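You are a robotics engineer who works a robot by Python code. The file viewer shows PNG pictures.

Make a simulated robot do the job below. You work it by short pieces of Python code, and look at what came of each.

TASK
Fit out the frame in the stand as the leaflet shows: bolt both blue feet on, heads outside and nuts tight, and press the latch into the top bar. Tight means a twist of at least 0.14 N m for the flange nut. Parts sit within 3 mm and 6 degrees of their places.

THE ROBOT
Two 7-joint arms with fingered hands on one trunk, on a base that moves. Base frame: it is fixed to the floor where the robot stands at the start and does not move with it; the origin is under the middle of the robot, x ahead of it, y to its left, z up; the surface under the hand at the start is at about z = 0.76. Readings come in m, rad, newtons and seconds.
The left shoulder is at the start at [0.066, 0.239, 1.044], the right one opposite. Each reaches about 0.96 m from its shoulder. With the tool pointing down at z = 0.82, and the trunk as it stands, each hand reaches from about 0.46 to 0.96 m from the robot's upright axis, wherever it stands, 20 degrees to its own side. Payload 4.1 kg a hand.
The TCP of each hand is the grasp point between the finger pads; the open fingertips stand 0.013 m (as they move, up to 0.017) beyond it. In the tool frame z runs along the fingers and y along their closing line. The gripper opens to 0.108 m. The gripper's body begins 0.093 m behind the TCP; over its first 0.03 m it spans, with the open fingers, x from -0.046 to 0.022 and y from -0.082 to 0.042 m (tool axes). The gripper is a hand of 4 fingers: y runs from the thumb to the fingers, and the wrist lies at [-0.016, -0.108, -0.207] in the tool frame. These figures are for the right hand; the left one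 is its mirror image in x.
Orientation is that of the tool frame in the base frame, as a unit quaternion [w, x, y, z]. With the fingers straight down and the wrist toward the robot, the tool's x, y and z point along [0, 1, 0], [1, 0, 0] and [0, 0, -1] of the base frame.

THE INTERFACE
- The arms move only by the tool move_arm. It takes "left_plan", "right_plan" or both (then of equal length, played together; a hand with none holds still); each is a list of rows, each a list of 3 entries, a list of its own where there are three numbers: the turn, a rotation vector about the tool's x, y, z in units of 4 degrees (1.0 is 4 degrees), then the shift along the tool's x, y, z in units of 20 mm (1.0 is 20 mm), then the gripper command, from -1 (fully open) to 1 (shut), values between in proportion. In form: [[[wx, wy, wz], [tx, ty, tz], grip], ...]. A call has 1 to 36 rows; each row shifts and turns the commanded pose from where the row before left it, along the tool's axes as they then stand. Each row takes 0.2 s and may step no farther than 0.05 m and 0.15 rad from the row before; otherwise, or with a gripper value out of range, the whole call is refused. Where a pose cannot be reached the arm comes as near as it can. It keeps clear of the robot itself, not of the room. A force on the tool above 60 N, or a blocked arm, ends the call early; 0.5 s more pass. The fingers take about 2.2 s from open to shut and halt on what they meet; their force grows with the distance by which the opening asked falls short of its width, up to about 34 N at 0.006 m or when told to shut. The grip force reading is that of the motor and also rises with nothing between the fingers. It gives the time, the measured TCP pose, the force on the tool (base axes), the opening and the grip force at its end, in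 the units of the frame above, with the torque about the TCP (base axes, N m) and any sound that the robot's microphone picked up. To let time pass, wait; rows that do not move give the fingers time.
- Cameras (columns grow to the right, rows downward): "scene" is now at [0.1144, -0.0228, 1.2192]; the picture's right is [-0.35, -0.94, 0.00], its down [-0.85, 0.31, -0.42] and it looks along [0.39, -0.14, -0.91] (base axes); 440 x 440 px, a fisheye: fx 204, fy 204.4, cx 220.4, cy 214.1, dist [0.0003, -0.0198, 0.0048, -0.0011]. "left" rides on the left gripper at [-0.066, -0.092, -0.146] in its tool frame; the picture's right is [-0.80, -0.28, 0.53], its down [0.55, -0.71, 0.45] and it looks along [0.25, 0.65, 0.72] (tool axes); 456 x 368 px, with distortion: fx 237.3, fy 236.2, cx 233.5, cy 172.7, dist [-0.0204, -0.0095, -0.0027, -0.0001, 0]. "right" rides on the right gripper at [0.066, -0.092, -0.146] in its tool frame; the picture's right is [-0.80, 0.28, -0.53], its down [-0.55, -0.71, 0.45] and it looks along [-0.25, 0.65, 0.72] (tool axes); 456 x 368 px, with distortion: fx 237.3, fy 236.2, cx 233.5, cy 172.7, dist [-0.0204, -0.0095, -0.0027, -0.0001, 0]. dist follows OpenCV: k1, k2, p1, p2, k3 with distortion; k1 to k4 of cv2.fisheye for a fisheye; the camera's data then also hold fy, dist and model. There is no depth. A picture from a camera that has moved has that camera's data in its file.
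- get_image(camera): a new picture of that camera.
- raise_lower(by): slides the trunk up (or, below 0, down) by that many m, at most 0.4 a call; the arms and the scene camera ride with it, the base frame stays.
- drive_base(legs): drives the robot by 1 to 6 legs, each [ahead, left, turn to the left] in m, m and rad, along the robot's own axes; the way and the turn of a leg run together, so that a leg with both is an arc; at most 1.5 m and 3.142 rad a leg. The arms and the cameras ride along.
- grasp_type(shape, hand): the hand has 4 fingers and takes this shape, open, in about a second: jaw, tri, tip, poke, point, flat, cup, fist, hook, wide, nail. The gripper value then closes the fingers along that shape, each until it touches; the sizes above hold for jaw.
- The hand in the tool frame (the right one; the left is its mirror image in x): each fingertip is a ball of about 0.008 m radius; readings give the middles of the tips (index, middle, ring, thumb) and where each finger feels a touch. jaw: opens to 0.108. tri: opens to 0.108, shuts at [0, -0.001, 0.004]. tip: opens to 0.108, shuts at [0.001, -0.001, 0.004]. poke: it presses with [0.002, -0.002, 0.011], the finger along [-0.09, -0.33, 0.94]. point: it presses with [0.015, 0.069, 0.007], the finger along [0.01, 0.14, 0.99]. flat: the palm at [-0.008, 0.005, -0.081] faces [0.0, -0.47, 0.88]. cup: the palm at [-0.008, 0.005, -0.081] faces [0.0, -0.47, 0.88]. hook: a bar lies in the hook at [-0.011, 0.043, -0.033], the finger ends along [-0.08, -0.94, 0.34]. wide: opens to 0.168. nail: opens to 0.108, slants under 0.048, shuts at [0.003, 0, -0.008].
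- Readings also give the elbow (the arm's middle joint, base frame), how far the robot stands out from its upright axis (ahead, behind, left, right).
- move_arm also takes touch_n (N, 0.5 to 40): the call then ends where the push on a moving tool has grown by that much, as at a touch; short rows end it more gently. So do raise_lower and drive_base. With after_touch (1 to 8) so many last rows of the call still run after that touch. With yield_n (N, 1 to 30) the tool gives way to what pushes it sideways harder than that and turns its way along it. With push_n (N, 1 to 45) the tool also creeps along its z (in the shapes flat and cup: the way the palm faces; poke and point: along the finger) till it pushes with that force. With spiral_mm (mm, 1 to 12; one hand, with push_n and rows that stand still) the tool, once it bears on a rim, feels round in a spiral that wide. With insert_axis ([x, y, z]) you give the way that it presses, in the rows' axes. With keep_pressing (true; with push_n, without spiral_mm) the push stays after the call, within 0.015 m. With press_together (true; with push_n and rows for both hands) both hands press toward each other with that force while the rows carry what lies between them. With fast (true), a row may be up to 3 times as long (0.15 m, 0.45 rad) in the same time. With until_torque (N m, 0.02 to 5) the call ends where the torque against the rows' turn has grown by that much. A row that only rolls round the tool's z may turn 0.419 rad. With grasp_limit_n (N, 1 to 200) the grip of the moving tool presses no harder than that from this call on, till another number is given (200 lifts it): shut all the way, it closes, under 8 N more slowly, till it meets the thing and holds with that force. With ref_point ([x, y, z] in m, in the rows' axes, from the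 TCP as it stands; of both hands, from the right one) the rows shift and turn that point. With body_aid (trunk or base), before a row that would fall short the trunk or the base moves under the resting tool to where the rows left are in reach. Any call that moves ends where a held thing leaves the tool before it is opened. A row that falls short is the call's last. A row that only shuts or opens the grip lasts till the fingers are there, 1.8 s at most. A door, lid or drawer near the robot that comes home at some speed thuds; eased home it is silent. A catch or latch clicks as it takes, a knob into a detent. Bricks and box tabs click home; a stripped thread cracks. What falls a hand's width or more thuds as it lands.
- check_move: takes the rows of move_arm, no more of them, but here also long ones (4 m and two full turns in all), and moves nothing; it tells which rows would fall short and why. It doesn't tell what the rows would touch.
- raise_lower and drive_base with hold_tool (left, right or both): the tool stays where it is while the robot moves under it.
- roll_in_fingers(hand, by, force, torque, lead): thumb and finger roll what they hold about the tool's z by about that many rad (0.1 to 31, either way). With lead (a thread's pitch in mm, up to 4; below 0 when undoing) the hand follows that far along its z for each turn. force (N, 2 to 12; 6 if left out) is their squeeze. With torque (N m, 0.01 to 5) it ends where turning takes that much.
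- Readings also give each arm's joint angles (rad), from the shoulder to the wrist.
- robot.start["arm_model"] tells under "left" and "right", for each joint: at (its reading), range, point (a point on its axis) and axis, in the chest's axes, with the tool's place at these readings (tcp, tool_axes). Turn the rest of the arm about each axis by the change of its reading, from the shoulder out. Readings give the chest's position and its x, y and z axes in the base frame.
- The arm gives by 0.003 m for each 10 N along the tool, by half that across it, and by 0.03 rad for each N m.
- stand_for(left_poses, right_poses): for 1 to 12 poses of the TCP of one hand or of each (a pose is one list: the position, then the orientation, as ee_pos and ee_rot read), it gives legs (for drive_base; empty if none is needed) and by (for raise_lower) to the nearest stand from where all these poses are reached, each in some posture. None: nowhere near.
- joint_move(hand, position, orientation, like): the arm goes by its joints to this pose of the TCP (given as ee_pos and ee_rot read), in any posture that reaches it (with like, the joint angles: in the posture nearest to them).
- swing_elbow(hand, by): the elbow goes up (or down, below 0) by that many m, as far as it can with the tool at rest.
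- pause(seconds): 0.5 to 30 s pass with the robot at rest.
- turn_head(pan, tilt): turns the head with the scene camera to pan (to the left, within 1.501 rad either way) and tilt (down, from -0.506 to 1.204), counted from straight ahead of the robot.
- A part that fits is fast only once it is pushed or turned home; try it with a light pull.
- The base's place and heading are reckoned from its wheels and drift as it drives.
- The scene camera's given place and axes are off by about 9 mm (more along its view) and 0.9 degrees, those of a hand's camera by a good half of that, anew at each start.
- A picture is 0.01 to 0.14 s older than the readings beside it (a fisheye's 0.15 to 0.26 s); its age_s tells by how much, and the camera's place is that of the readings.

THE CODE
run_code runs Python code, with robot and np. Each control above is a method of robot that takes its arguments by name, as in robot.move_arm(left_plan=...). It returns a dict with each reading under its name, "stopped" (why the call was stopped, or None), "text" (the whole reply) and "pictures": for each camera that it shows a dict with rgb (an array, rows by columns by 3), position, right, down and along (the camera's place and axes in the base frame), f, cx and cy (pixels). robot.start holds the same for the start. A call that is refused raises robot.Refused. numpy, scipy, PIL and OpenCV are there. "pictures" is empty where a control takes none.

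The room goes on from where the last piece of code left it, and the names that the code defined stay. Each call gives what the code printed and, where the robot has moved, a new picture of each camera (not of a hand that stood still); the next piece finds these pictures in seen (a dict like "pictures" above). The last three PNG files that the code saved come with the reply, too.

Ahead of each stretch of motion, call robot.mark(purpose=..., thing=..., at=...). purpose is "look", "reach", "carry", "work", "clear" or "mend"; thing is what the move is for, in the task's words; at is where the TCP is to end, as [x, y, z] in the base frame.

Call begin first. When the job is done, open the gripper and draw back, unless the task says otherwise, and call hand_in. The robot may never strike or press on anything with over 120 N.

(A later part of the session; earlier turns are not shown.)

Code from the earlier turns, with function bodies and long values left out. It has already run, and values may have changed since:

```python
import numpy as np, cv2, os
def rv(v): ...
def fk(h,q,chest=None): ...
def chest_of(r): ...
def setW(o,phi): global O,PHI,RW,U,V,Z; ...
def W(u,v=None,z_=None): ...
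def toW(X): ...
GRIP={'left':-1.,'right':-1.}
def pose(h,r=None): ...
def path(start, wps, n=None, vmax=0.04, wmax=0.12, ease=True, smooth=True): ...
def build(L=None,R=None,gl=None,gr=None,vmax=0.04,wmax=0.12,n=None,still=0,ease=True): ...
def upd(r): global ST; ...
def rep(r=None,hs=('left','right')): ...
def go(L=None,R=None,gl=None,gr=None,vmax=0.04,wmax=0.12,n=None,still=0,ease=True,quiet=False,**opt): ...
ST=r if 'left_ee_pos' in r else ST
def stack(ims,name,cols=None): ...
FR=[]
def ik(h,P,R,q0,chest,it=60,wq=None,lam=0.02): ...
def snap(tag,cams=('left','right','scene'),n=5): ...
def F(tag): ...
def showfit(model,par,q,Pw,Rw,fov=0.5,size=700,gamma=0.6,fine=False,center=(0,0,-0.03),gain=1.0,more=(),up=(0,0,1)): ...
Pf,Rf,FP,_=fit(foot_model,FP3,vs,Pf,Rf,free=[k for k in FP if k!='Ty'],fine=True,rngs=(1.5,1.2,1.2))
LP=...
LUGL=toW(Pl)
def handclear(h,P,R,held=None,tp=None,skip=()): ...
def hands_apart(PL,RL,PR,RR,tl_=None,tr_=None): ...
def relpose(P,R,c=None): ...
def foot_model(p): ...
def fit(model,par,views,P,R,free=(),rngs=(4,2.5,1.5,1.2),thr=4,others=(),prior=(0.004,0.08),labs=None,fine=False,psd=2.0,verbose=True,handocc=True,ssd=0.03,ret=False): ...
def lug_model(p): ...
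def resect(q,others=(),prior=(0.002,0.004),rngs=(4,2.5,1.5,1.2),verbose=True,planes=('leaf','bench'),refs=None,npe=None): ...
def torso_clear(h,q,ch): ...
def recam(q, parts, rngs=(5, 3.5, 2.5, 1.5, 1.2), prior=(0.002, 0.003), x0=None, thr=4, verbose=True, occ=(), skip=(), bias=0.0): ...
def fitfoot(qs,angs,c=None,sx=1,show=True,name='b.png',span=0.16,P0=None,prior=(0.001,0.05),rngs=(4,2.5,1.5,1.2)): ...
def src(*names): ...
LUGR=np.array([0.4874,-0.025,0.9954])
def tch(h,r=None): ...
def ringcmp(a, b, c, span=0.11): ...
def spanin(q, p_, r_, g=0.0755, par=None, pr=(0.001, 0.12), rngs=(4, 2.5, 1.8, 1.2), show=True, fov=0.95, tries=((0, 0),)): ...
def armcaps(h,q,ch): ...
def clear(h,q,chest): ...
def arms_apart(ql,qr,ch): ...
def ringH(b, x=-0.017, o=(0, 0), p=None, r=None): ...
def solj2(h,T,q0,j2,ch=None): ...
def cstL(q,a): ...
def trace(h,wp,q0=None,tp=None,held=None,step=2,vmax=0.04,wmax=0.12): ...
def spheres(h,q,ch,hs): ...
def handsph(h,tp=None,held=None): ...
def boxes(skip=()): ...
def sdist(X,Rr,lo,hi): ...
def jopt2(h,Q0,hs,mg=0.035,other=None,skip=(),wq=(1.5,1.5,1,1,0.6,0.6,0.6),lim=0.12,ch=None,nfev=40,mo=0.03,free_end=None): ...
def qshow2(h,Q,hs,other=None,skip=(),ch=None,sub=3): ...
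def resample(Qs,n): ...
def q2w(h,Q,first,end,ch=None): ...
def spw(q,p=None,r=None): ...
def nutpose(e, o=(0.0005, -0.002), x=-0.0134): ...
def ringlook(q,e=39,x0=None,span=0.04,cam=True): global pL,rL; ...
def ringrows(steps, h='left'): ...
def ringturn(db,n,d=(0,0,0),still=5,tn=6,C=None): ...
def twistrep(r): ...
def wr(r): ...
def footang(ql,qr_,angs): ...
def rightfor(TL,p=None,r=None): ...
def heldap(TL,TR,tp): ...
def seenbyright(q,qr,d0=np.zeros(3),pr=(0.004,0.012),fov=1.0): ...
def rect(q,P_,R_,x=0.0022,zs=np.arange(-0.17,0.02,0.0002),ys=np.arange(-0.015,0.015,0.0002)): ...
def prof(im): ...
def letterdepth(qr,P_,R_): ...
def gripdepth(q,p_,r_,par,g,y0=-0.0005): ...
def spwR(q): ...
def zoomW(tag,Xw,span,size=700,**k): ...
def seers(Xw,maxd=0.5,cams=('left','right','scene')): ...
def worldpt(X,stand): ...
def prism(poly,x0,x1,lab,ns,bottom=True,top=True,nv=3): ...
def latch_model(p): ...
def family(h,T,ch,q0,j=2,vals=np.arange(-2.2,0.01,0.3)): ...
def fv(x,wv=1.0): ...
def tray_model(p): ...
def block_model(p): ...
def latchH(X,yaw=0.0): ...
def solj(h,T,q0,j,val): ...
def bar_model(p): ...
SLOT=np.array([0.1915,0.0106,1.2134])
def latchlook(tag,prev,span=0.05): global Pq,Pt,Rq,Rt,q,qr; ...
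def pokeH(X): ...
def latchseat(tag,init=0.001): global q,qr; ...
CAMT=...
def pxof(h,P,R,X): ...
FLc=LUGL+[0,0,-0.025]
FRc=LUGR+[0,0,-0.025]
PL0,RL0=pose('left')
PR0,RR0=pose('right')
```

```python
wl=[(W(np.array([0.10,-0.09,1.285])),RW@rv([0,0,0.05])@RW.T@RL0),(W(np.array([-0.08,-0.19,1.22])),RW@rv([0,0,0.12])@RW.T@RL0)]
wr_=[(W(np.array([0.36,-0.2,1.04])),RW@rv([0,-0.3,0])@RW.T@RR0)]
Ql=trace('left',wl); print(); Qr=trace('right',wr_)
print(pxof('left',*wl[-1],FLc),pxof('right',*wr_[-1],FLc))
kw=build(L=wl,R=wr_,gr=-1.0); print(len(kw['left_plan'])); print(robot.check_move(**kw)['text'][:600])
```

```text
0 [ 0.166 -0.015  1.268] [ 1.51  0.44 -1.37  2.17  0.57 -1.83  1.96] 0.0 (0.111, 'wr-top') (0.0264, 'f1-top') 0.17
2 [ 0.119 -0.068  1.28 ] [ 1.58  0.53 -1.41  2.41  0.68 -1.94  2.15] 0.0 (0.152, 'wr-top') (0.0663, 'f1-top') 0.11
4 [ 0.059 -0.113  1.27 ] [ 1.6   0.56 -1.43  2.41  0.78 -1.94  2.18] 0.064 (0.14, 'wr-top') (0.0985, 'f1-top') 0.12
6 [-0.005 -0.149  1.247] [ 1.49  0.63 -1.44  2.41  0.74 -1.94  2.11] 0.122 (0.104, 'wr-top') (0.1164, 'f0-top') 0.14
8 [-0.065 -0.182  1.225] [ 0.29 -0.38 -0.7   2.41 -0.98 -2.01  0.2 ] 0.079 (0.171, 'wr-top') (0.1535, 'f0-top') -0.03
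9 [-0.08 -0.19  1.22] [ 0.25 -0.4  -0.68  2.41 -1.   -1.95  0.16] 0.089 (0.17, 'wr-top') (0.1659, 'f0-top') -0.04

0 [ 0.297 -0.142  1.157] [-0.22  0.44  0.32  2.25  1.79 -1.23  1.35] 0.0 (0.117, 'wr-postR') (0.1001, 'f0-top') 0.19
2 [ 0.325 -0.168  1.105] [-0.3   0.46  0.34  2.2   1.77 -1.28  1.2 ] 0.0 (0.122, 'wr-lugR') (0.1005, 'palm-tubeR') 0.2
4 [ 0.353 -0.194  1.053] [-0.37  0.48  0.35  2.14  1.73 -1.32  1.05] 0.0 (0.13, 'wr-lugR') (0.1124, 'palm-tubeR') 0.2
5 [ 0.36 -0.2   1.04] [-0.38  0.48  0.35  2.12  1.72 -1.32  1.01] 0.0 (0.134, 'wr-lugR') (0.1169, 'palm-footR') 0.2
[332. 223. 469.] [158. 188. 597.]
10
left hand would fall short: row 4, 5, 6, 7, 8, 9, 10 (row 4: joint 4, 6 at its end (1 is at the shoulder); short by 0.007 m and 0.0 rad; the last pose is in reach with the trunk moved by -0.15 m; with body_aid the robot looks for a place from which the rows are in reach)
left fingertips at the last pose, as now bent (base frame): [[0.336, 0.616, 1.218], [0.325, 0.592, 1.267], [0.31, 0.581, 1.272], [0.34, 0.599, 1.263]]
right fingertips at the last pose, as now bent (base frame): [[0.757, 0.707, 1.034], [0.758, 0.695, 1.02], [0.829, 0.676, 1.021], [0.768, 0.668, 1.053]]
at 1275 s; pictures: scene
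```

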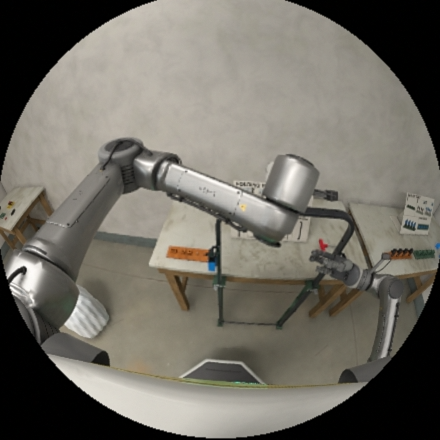

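```python
rngl=np.array([j['range'] for j in robot.start['arm_model']['left']['joints']]) if isinstance(robot.start['arm_model']['left'],dict) and 'joints' in robot.start['arm_model']['left'] else None
print(rngl if rngl is not None else robot.start['arm_model']['left'])
ch=chest_of(ST); q0=np.array(ST['left_joint angles']); rs=np.random.default_rng(0); cand=[]
for it in range(260):
    T=np.array([rs.uniform(-0.25,0.15),rs.uniform(-0.22,-0.13),rs.uniform(1.02,1.3)]); rot=np.array([rs.uniform(-0.3,0.7),rs.uniform(-0.5,0.5),rs.uniform(-0.4,0.8)])
    M=np.array([0.177+(T[0]-0.177)*0.4,-0.002+(T[1]+0.002)*0.6,max(1.265+(T[2]-1.265)*0.15,1.25)])
    wp=[(W(M),RW@rv(rot*0.4)@RW.T@RL0),(W(T),RW@rv(rot)@RW.T@RL0)]
    q=q0.copy(); ok=True; Qs=[q]
    for P,R in path(pose('left'),wp,8,0.04,0.12):
        q,e=ik('left',P,R,q,ch,15); Qs.append(q)
        if e>0.003 or q[3]>2.33 or abs(q[5])>1.93: ok=False; break
    if not ok: continue
    hc=handclear('left',*wp[-1])[0]; ac=clear('left',q,ch)[0]; tc=torso_clear('left',q,ch)
    if min(hc,ac)<0.1 or tc<0.08: continue
    cand.append((np.abs(np.diff(Qs,axis=0)).sum(),T.round(3),rot.round(2),q.round(2),hc,ac,round(tc,2),pxof('left',*wp[-1],FLc),pxof('left',*wp[-1],FRc),wp))
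cand.sort(key=lambda x:x[0])
for c_ in cand[:12]: print(round(c_[0],2),*c_[1:-1])
```

```text
{'at': [-0.20019, 1.37759, 0.7018, 2.38901, 1.40813, -1.54165, 0.63966], 'range': [[-1.15192, 2.96706], [-0.40143, 2.56563], [-2.56563, 2.56563], [0.03491, 2.51327], [-2.86234, 2.86234], [-2.00713, 2.00713], [-3.00197, 3.00197]], 'point': [[0.0676, 0.1657, 0.0004], [0.0633, 0.2392, 0.0008], [0.0525, 0.3516, -0.0202], [0.0546, 0.6193, -0.0542], [0.1417, 0.5813, 0.0017], [0.3201, 0.4997, 0.1288], [0.3533, 0.4997, 0.085]], 'axis': [[0.0007, -0.9554, -0.2955], [0.9805, 0.0587, -0.1877], [0.0937, -0.9786, 0.1832], [0.5009, -0.1127, -0.8581], [-0.6565, 0.5966, -0.4616], [-0.4754, -0.8023, -0.3609], [-0.6045, -0.0001, 0.7966]], 'slides': [False, False, False, False, False, False, False], 'tcp': [0.429, 0.4835, -0.0778], 'tool_axes': [[-0.0001, 1.0, 0.0], [1.0, 0.0001, 0.0034], [0.0034, 0.0, -1.0]]}
at 1275 s; pictures: none, as the robot has not moved
```

```python
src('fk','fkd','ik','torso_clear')
rg=np.array(robot.start['arm_model']['left']['range'])
rs=np.random.default_rng(1); cand=[]
for it in range(1500):
    dq=rs.normal(0,0.28,7); q=q0+dq
    if np.any(q<rg[:,0]+0.12) or np.any(q>rg[:,1]-0.17): continue
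    P,R=fk('left',q,ch)[:2]; T=toW(P)
    if T[1]>-0.09: continue
    hc=handclear('left',P,R)[0]
    if hc<0.11: continue
    ac=clear('left',q,ch)[0]; tc=torso_clear('left',q,ch)
    if ac<0.11 or tc<0.1: continue
    cand.append((np.linalg.norm(dq),T.round(3),dq.round(2),hc,ac,round(tc,2),pxof('left',P,R,FLc),pxof('left',P,R,FRc),q))
cand.sort(key=lambda x:x[0])
for c_ in cand[:25]: print(round(c_[0],2),*c_[1:-1])
```

```text
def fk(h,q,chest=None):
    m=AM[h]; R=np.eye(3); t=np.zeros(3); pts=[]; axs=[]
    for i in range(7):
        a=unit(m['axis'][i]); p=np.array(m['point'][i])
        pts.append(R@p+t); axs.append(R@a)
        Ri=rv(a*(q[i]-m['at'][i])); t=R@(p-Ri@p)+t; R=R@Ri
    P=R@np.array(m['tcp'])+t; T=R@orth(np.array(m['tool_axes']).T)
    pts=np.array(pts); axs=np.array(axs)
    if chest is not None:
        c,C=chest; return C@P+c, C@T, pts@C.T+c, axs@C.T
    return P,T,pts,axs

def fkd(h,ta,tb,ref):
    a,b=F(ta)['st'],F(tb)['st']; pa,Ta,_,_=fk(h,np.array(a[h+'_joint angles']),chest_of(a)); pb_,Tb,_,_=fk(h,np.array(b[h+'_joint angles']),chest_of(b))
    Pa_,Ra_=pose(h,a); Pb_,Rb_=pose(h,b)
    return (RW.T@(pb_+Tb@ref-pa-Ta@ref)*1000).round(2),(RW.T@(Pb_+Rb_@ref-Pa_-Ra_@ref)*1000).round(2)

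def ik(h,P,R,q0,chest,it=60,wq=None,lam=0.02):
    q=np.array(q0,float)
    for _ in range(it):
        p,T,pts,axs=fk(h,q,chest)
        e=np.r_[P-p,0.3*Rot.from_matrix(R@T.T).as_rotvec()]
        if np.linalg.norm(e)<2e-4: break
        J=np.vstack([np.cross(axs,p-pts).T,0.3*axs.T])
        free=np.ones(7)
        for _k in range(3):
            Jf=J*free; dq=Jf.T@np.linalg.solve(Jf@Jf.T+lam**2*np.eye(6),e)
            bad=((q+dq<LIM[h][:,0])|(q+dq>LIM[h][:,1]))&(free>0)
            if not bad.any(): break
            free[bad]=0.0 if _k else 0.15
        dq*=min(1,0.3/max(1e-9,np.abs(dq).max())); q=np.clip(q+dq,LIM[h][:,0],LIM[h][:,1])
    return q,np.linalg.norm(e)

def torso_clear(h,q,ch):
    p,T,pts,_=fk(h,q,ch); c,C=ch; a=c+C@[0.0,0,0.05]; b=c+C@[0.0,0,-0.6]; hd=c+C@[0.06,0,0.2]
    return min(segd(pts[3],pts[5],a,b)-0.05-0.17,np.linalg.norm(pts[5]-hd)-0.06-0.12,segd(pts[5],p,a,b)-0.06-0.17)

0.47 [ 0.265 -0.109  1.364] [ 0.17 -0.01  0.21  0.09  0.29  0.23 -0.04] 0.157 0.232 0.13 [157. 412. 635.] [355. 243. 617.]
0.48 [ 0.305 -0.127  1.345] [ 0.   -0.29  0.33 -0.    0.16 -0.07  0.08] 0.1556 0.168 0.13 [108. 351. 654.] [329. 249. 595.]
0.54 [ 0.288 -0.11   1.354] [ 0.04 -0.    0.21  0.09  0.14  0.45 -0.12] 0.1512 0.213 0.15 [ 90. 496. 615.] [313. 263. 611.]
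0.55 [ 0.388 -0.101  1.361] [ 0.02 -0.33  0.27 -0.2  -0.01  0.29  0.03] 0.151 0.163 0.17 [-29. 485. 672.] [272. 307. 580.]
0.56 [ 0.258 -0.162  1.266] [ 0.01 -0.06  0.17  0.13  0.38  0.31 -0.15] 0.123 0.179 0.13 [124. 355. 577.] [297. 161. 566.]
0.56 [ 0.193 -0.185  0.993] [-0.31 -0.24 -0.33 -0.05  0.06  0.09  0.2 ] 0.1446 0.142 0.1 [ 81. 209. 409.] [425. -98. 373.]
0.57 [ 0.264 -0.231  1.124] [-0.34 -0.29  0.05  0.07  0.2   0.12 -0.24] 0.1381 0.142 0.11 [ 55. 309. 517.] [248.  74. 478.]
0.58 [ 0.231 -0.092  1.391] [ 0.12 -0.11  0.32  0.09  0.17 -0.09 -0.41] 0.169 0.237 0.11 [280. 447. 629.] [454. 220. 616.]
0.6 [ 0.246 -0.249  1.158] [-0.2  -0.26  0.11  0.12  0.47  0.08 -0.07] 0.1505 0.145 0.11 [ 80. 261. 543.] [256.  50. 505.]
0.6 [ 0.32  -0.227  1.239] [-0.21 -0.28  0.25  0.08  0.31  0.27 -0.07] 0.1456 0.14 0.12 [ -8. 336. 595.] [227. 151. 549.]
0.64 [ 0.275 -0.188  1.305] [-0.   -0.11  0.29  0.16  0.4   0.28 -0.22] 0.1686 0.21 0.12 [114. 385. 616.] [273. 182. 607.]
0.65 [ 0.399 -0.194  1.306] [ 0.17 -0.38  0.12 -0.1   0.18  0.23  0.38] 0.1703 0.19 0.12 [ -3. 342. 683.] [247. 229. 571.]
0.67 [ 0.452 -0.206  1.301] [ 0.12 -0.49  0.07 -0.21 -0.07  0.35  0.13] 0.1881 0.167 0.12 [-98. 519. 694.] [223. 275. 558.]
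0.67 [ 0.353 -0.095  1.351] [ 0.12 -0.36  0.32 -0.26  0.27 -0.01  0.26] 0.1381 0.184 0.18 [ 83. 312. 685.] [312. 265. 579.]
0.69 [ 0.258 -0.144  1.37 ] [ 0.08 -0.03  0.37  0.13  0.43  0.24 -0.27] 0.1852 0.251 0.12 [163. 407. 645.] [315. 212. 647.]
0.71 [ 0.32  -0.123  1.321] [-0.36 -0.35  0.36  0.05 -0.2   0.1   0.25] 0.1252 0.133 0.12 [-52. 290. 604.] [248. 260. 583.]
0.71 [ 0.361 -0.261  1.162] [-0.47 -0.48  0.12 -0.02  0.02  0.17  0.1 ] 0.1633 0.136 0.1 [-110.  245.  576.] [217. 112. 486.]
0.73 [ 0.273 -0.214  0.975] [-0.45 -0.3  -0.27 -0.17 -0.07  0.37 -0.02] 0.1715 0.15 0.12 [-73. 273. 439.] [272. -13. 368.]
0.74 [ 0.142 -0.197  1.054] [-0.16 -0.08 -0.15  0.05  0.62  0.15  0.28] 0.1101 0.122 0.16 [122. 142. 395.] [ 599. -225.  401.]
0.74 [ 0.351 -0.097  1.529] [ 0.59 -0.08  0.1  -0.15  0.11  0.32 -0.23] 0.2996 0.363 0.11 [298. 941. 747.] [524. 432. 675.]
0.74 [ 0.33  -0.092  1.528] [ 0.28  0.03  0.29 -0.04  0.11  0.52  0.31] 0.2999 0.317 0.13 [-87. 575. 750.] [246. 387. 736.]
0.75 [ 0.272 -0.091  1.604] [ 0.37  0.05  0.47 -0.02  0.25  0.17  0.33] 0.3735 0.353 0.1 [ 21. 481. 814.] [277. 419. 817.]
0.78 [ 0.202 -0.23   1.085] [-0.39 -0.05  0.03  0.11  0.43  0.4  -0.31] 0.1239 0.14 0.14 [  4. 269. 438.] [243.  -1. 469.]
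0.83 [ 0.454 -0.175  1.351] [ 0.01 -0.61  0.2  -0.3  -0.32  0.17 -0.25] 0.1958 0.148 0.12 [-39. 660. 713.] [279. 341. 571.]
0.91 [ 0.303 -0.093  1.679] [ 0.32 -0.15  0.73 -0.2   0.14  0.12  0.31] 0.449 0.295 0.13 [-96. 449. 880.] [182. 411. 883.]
at 1275 s; pictures: none, as the robot has not moved
```

```python
qe=q0+np.array([0.01,-0.07,0.2,0.12,0.38,0.29,-0.15]); Pe,Re=fk('left',qe,ch)[:2]; print(toW(Pe),pxof('left',Pe,Re,FRc),pxof('left',Pe,Re,SLOT))
wl=[(Pe,Re)]
wr_=[(W(np.array([0.42,-0.22,1.03])),RW@rv([0,-0.3,0.05])@RW.T@RR0)]
Ql=trace('left',wl,step=1); print(); Qr=trace('right',wr_,step=1)
print(pxof('right',*wr_[-1],FLc),hands_apart(Pe,Re,*wr_[-1]))
kw=build(L=wl,R=wr_,gr=-1.0,n=8); print(len(kw['left_plan'])); print(robot.check_move(**kw)['text'][:600])
for (Pa,Ra),(Pb,Rb) in zip(path(pose('left'),wl,8,0.04,0.12),path(pose('right'),wr_,8,0.04,0.12)): print(hands_apart(Pa,Ra,Pb,Rb),end=' ')
```

```text
[ 0.2632 -0.1571  1.2785] [300. 171. 573.] [125. 207. 347.]
0 [ 0.184 -0.014  1.266] [ 1.51  0.41 -1.36  2.13  0.59 -1.77  1.93] 0.0 (0.109, 'wr-top') (0.0245, 'f1-top') 0.17
1 [ 0.197 -0.038  1.268] [ 1.51  0.41 -1.32  2.17  0.65 -1.74  1.9 ] 0.0 (0.122, 'wr-top') (0.0369, 'f1-top') 0.16
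2 [ 0.212 -0.066  1.271] [ 1.51  0.4  -1.28  2.2   0.71 -1.7   1.88] 0.0 (0.137, 'wr-top') (0.0594, 'f1-top') 0.15
3 [ 0.228 -0.093  1.273] [ 1.5   0.38 -1.24  2.22  0.78 -1.66  1.85] 0.0 (0.152, 'wr-top') (0.0812, 'f1-top') 0.15
4 [ 0.243 -0.121  1.275] [ 1.5   0.36 -1.2   2.23  0.85 -1.61  1.81] 0.0 (0.167, 'wr-top') (0.0993, 'f0-top') 0.14
5 [ 0.256 -0.145  1.277] [ 1.49  0.34 -1.17  2.24  0.9  -1.57  1.79] 0.0 (0.179, 'wr-top') (0.1162, 'f0-top') 0.14
6 [ 0.263 -0.157  1.278] [ 1.49  0.32 -1.15  2.24  0.93 -1.55  1.77] 0.0 (0.185, 'wr-top') (0.1259, 'f0-top') 0.14

0 [ 0.301 -0.142  1.158] [-0.22  0.44  0.33  2.24  1.81 -1.23  1.34] 0.0 (0.115, 'wr-postR') (0.0997, 'f0-top') 0.19
1 [ 0.32  -0.155  1.137] [-0.26  0.46  0.35  2.21  1.83 -1.28  1.27] 0.0 (0.122, 'wr-lugR') (0.1019, 'palm-tubeR') 0.2
2 [ 0.344 -0.17   1.112] [-0.29  0.49  0.38  2.16  1.85 -1.32  1.18] 0.0 (0.121, 'wr-lugR') (0.0976, 'palm-tubeR') 0.21
3 [ 0.367 -0.185  1.087] [-0.32  0.51  0.41  2.1   1.86 -1.37  1.09] 0.0 (0.125, 'wr-lugR') (0.1026, 'palm-tubeR') 0.21
4 [ 0.39  -0.2    1.062] [-0.35  0.53  0.43  2.04  1.86 -1.41  1.  ] 0.0 (0.134, 'wr-lugR') (0.115, 'palm-tubeR') 0.22
5 [ 0.41  -0.213  1.041] [-0.37  0.54  0.44  1.99  1.85 -1.44  0.92] 0.0 (0.146, 'wr-lugR') (0.1235, 'palm-footR') 0.23
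6 [ 0.42 -0.22  1.03] [-0.38  0.55  0.44  1.96  1.85 -1.45  0.88] 0.0 (0.153, 'wr-lugR') (0.1271, 'f0-footR') 0.23
[145. 181. 654.] (0.2651, 'f1-th1')
8
every row is in reach
left fingertips at the last pose, as now bent (base frame): [[0.668, 0.707, 1.277], [0.642, 0.713, 1.325], [0.623, 0.714, 1.329], [0.658, 0.709, 1.324]]
right fingertips at the last pose, as now bent (base frame): [[0.819, 0.697, 1.024], [0.821, 0.685, 1.01], [0.892, 0.67, 1.011], [0.831, 0.659, 1.043]]
(0.161, 'th0-f1') (0.1732, 'f1-f1') (0.188, 'f1-f1') (0.205, 'f1-f1') (0.2239, 'f1-f1') (0.2413, 'f1-th1') (0.2566, 'f1-th1') (0.2651, 'f1-th1')
at 1275 s; pictures: scene
```

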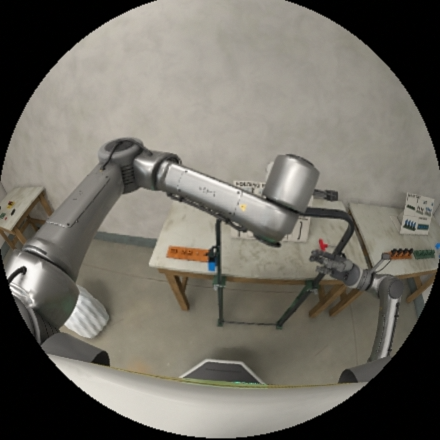

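```python
robot.mark(purpose='clear',thing='frame',at=[float(x) for x in Pe])
r=go(L=wl,R=wr_,gr=-1.0,n=8)
r=upd(robot.grasp_type(shape='jaw',hand='left')); GRIP['left']=-1.0; rep(r)
snap('272',n=10)
stack([zoomW('L272',FRc,0.16,size=740,gamma=0.6),zoomW('R272',FLc,0.16,size=740,gamma=0.6),zoomW('R272',SLOT,0.16,size=740,gamma=0.6),zoomW('S272',np.array([0.15,0.1,0.9]),1.1,size=740,gamma=0.8)],'a.png',2)
```

```text
t 1277.8 stopped: None
  left W [ 0.2636 -0.16    1.2792] z [ 0.225 -0.139 -0.964] y [ 0.445  0.895 -0.026] F [ 0.1 -0.8  0.7] T [-0.02 -0.01 -0.02] gap 0.0 gf 0.1 q [1.494, 0.321, -1.148, 2.244, 0.935, -1.56, 1.777]
  right W [ 0.422  -0.2201  1.0288] z [-0.996 -0.068  0.049] y [-0.084  0.764 -0.64 ] F [0.7 0.4 0.3] T [ 0.02 -0.    0.02] gap 0.1038 gf 0.1 q [-0.382, 0.55, 0.445, 1.96, 1.852, -1.452, 0.874]
  * left joints allow a turn about the tool's z of [4.363, -1.396]
  * right joints allow a turn about the tool's z of [2.443, -1.92]
t 1278.7 stopped: None
  left W [ 0.2637 -0.1598  1.279 ] z [ 0.225 -0.139 -0.964] y [ 0.445  0.895 -0.026] F [ 0.3  0.6 -0.4] T [-0.04  0.01  0.02] gap 0.1004 gf 0.0 q [1.494, 0.321, -1.148, 2.244, 0.935, -1.56, 1.777]
  right W [ 0.4219 -0.2199  1.0288] z [-0.996 -0.068  0.049] y [-0.084  0.764 -0.64 ] F [-0.2 -0.2  0.3] T [-0.01 -0.04 -0.03] gap 0.1038 gf 0.0 q [-0.382, 0.548, 0.445, 1.96, 1.852, -1.45, 0.874]
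at 1279 s; pictures: scene, right, left, a.png
```

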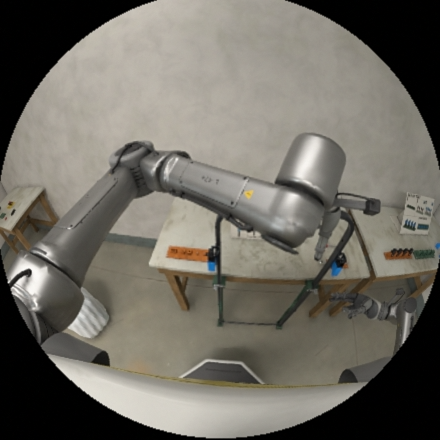

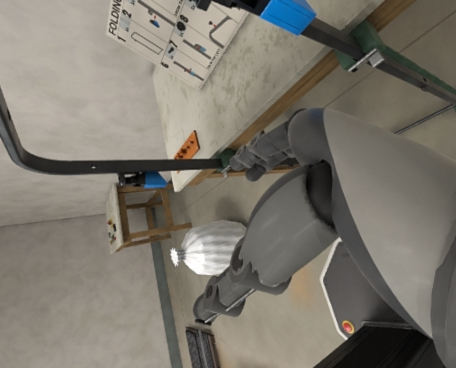

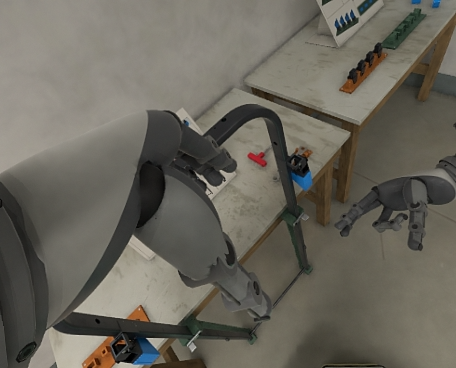

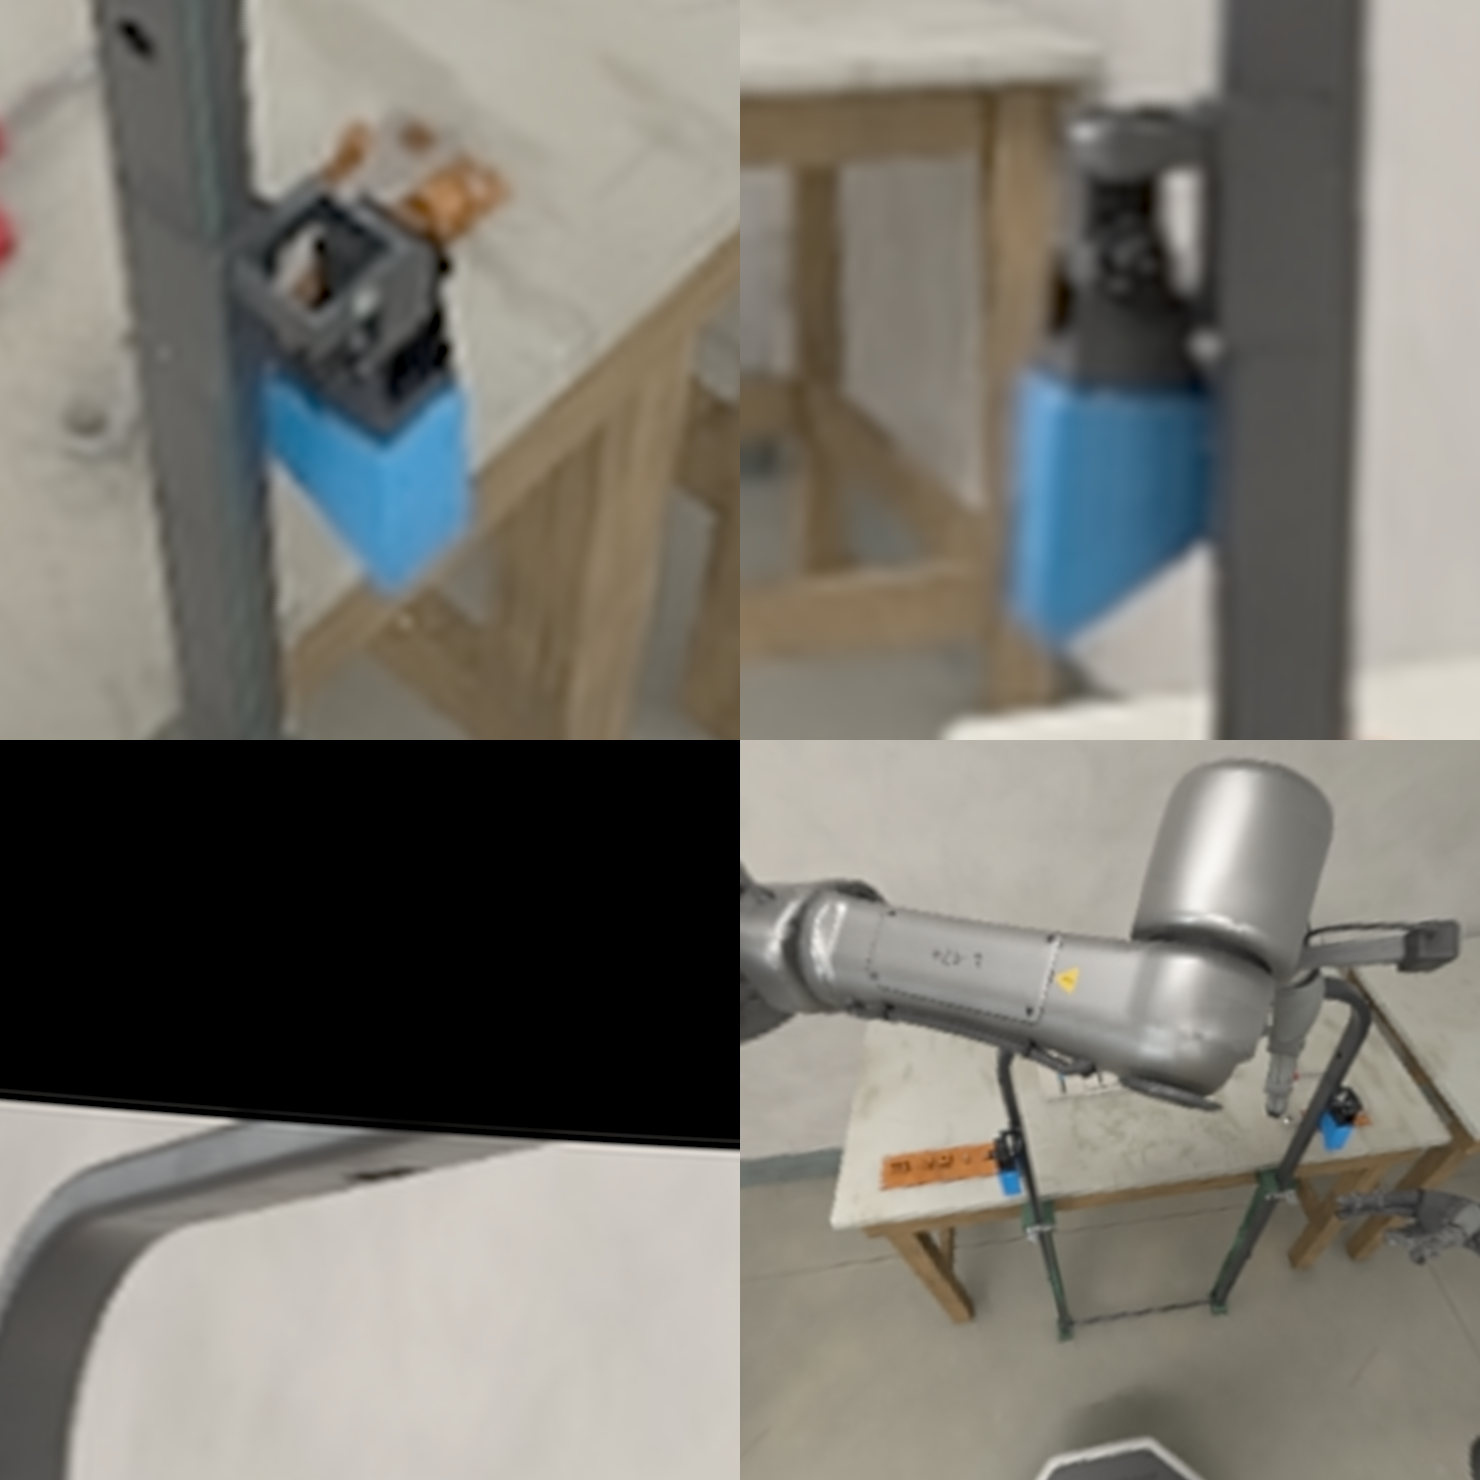

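```python
ql,qr_=F('L272'),F('R272')
for q_ in (ql,qr_):
    try: resect(q_)
    except Exception as e: print('resect',repr(e))
print('left foot'); fitfoot([qr_,ql],(-8,-5,-2),c=LUGL,sx=1,name='a.png',prior=(0.0007,np.array([0.1,0.015,0.015])),rngs=(2,1.5,1.2))
print('right foot'); fitfoot([ql],(-8,-5,-2),c=LUGR,sx=-1,name='b.png',prior=(0.0007,np.array([0.1,0.015,0.015])),rngs=(2,1.5,1.2))
```

```text
resect IndexError('only integers, slices (`:`), ellipsis (`...`), numpy.newaxis (`None`) and integer or boolean arrays are valid indices')
resect IndexError('only integers, slices (`:`), ellipsis (`...`), numpy.newaxis (`None`) and integer or boolean arrays are valid indices')
left foot
-8 score 186.6 rel to lug mm [ 3.01 -0.22 -0.06] rot deg [-7.21  0.22 -1.65]
-5 score 186.8 rel to lug mm [ 2.96 -0.17 -0.1 ] rot deg [-7.27  0.2  -1.59]
-2 score 186.7 rel to lug mm [ 2.96 -0.17 -0.04] rot deg [-7.26  0.17 -1.66]
right foot
-8 score 82.5 rel to lug mm [-0.27  0.16 -0.86] rot deg [-6.26  0.06 -0.38]
-5 score 82.5 rel to lug mm [-0.23  0.12 -0.86] rot deg [-6.16  0.05 -0.38]
-2 score 82.5 rel to lug mm [-0.25  0.08 -0.88] rot deg [-5.97 -0.02 -0.36]
at 1279 s; pictures: a.png, b.png
```

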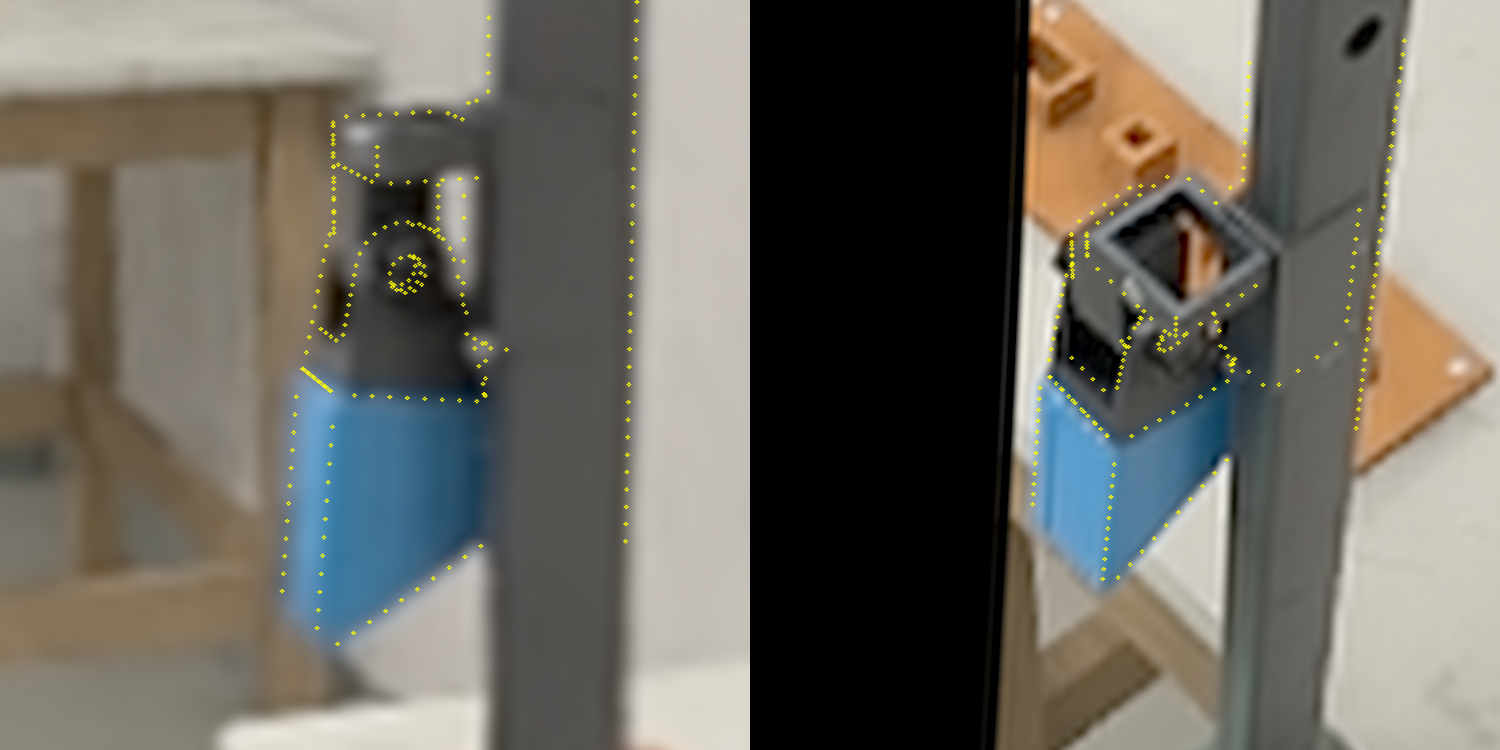

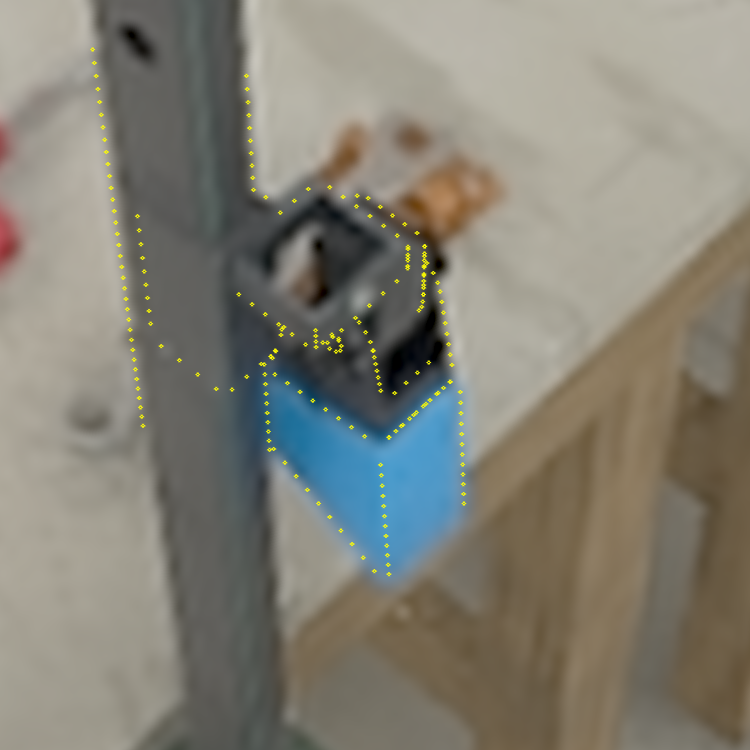

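```python
def footmeas(tag,c,sx,a0=-5,redo=True,show=False):
    q_=dict(F(tag)); 
    parts=[(lug_model,dict(LP,sx=float(sx)),W(c),RW)]
    if q_['cam']=='scene': return
    fs=(foot_model(FP)[3],W(c),RW@rv([np.radians(a0),0,0]))
    if redo or 'e' not in q_:
        recam(q_,parts,rngs=(3,2,1.5,1.2),occ=[fs],verbose=False,x0=q_.get('e'))
    ls=(lug_model(dict(LP,sx=float(sx)))[3],W(c),RW); res_=[]
    for a in (a0-3,a0,a0+3):
        P_,R_,_,ob=fit(foot_model,FP,[(q_,None)],W(c+[0,0,-0.0008]),RW@rv([np.radians(a),0,0]),fine=True,others=[ls],rngs=(2.5,1.5,1.2),prior=(0.0007,np.array([0.1,0.015,0.015])),verbose=False,ssd=0.02)
        res_.append((sum(float(np.sum(o[3])) for o in ob if len(o[0])),P_,R_))
    sc,P_,R_=max(res_,key=lambda x:x[0]); print(tag,round(q_['st']['t']),[round(x[0]) for x in res_],end=' '); relpose(P_,R_,c)
    return showfit(foot_model,FP,q_,P_,R_,0.14/np.linalg.norm(P_-q_['position']),600,center=(0,0,-0.028),more=[(lug_model,dict(LP,sx=float(sx)),W(c),RW)],fine=True)
ims=[]
for t in ('R272','L272','L111','R108','R110','L266'):
    try: ims.append(footmeas(t,LUGL,1))
    except Exception as e: print(t,repr(e))
stack(ims,'a.png',3); ims=[]
for t in ('L272','L249','R249','L239','R239','L221'):
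    try: ims.append(footmeas(t,LUGR,-1))
    except Exception as e: print(t,repr(e))
stack(ims,'b.png',3)
```

```text
R272 1279 [111, 111, 111] rel to lug mm [ 0.03 -0.3  -1.23] rot deg [-6.77 -0.12 -2.03]
L272 1279 [79, 77, 77] rel to lug mm [ 0.99  0.84 -1.01] rot deg [-8.47 -0.86 -0.49]
L111 498 [111, 112, 111] rel to lug mm [ 0.31 -0.27 -1.04] rot deg [-5.   -0.87 -1.58]
R108 479 [65, 65, 65] rel to lug mm [ 0.3   0.97 -1.43] rot deg [-7.78 -0.49 -0.44]
R110 487 [45, 57, 69] rel to lug mm [ 0.21  0.37 -0.93] rot deg [-1.94 -0.69 -1.68]
L266 1265 [77, 73, 87] rel to lug mm [ 0.55 -0.22 -1.18] rot deg [-0.41  1.87 -0.99]
L272 1279 [83, 83, 82] rel to lug mm [-0.43  0.38 -0.83] rot deg [-6.21 -0.05 -0.3 ]
L249 1194 [79, 88, 86] rel to lug mm [-0.44  0.84 -1.38] rot deg [-6.46  1.73  1.81]
R249 1194 [121, 138, 130] rel to lug mm [-0.58 -0.64 -2.03] rot deg [-5.17 -0.36  2.31]
L239 1146 [51, 49, 37] rel to lug mm [0.74 1.21 0.16] rot deg [-7.56 -0.13  0.03]
R239 1146 [77, 77, 76] rel to lug mm [-0.41  0.05 -1.37] rot deg [-6.92  0.98 -0.43]
L221 1061 [78, 103, 104] rel to lug mm [-0.38  1.26 -2.33] rot deg [-5.38 -0.59  0.49]
at 1279 s; pictures: a.png, b.png
```

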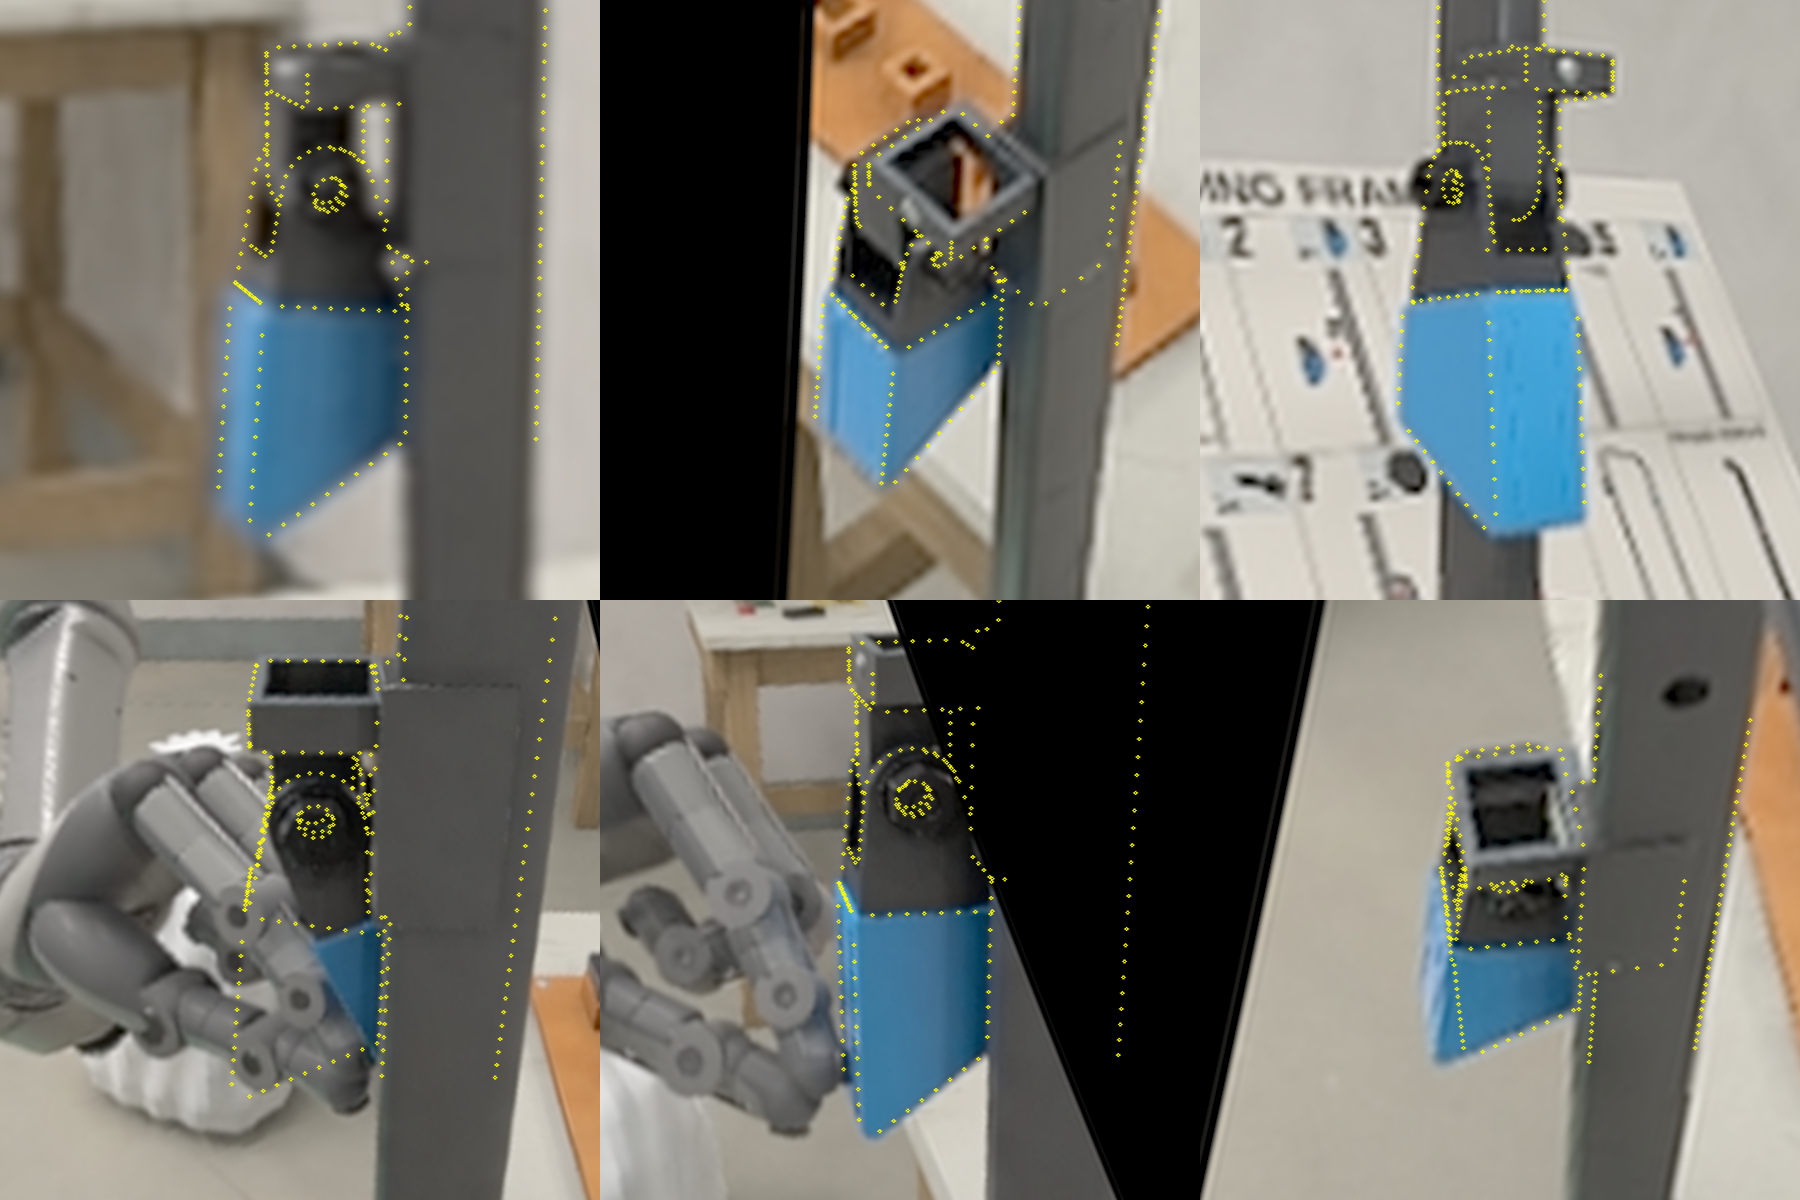

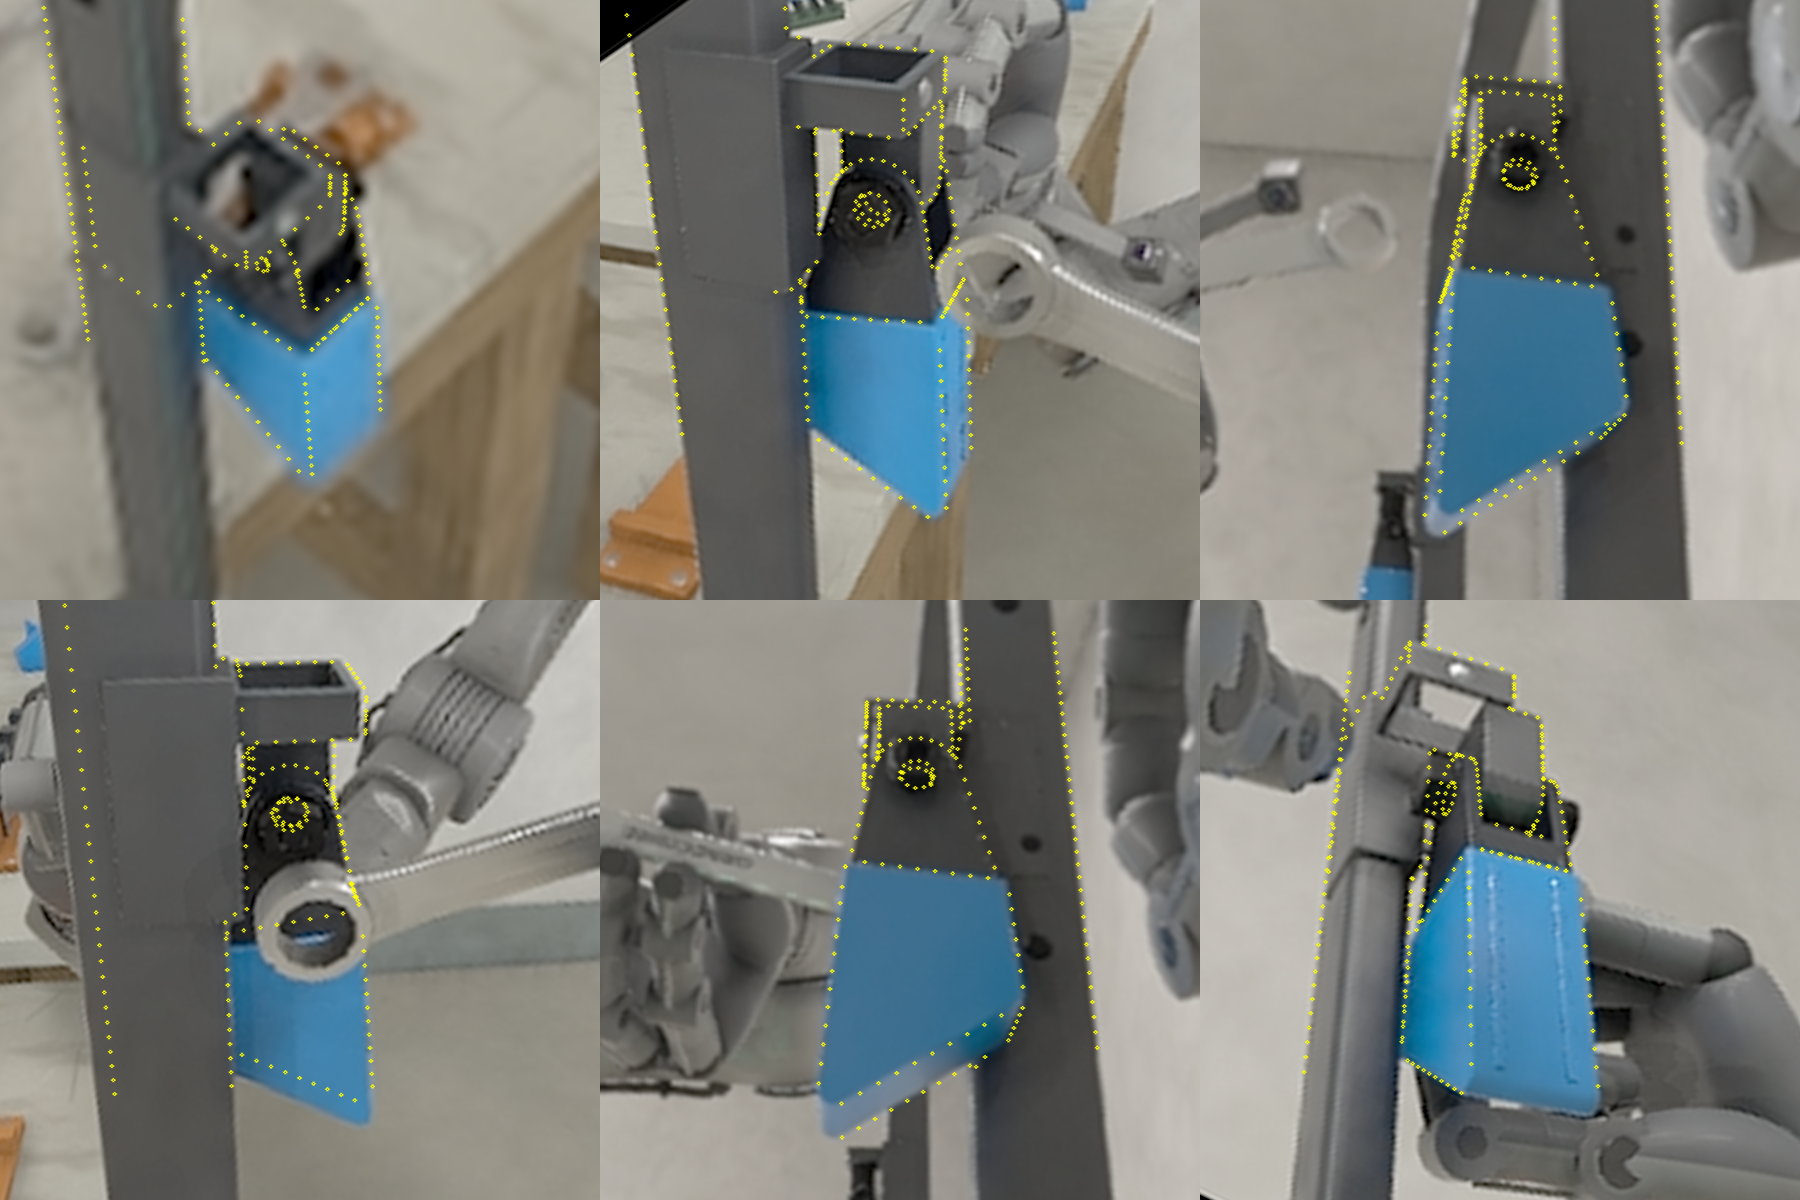

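```python
for f_ in FR:
    if f_['cam']=='left' and 470<f_['st']['t']<520:
        s=f_['st']; print(f_['tag'],s['t'],toW(np.array(s['left_ee_pos'])),'F',s['left_force'],s.get('left_mean force'),'touch',s.get('left_touch'),'gap',s['left_finger_gap'],s['left_shape'],'| R',toW(np.array(s['right_ee_pos'])),s['right_force'],s.get('right_touch'))
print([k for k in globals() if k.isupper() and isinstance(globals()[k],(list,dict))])
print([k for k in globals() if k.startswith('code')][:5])
import linecache
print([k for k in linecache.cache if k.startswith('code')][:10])
```

```text
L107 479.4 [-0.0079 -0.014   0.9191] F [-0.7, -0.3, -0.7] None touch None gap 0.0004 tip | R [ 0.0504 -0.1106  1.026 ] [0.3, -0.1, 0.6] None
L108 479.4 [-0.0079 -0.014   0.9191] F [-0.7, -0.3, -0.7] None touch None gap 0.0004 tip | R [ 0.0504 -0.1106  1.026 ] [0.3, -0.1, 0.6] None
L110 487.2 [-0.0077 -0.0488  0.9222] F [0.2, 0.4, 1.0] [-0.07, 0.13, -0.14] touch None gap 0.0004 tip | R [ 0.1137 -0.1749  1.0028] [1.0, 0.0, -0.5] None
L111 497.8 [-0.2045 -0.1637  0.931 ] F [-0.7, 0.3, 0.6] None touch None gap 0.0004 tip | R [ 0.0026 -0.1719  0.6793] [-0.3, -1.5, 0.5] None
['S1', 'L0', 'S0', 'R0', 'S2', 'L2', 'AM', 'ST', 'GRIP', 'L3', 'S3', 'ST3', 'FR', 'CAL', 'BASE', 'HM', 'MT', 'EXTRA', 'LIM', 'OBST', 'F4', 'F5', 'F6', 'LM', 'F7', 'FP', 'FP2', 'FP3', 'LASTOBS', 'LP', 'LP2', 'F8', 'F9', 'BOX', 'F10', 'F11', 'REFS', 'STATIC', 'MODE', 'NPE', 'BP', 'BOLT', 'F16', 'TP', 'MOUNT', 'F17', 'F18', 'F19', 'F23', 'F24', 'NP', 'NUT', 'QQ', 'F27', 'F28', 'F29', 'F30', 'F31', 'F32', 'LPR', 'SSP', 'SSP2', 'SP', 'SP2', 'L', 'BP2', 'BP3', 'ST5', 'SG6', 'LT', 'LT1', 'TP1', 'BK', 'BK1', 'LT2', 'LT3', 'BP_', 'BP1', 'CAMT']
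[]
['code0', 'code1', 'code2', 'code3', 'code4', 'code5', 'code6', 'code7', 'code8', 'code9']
at 1279 s; pictures: none, as the robot has not moved
```

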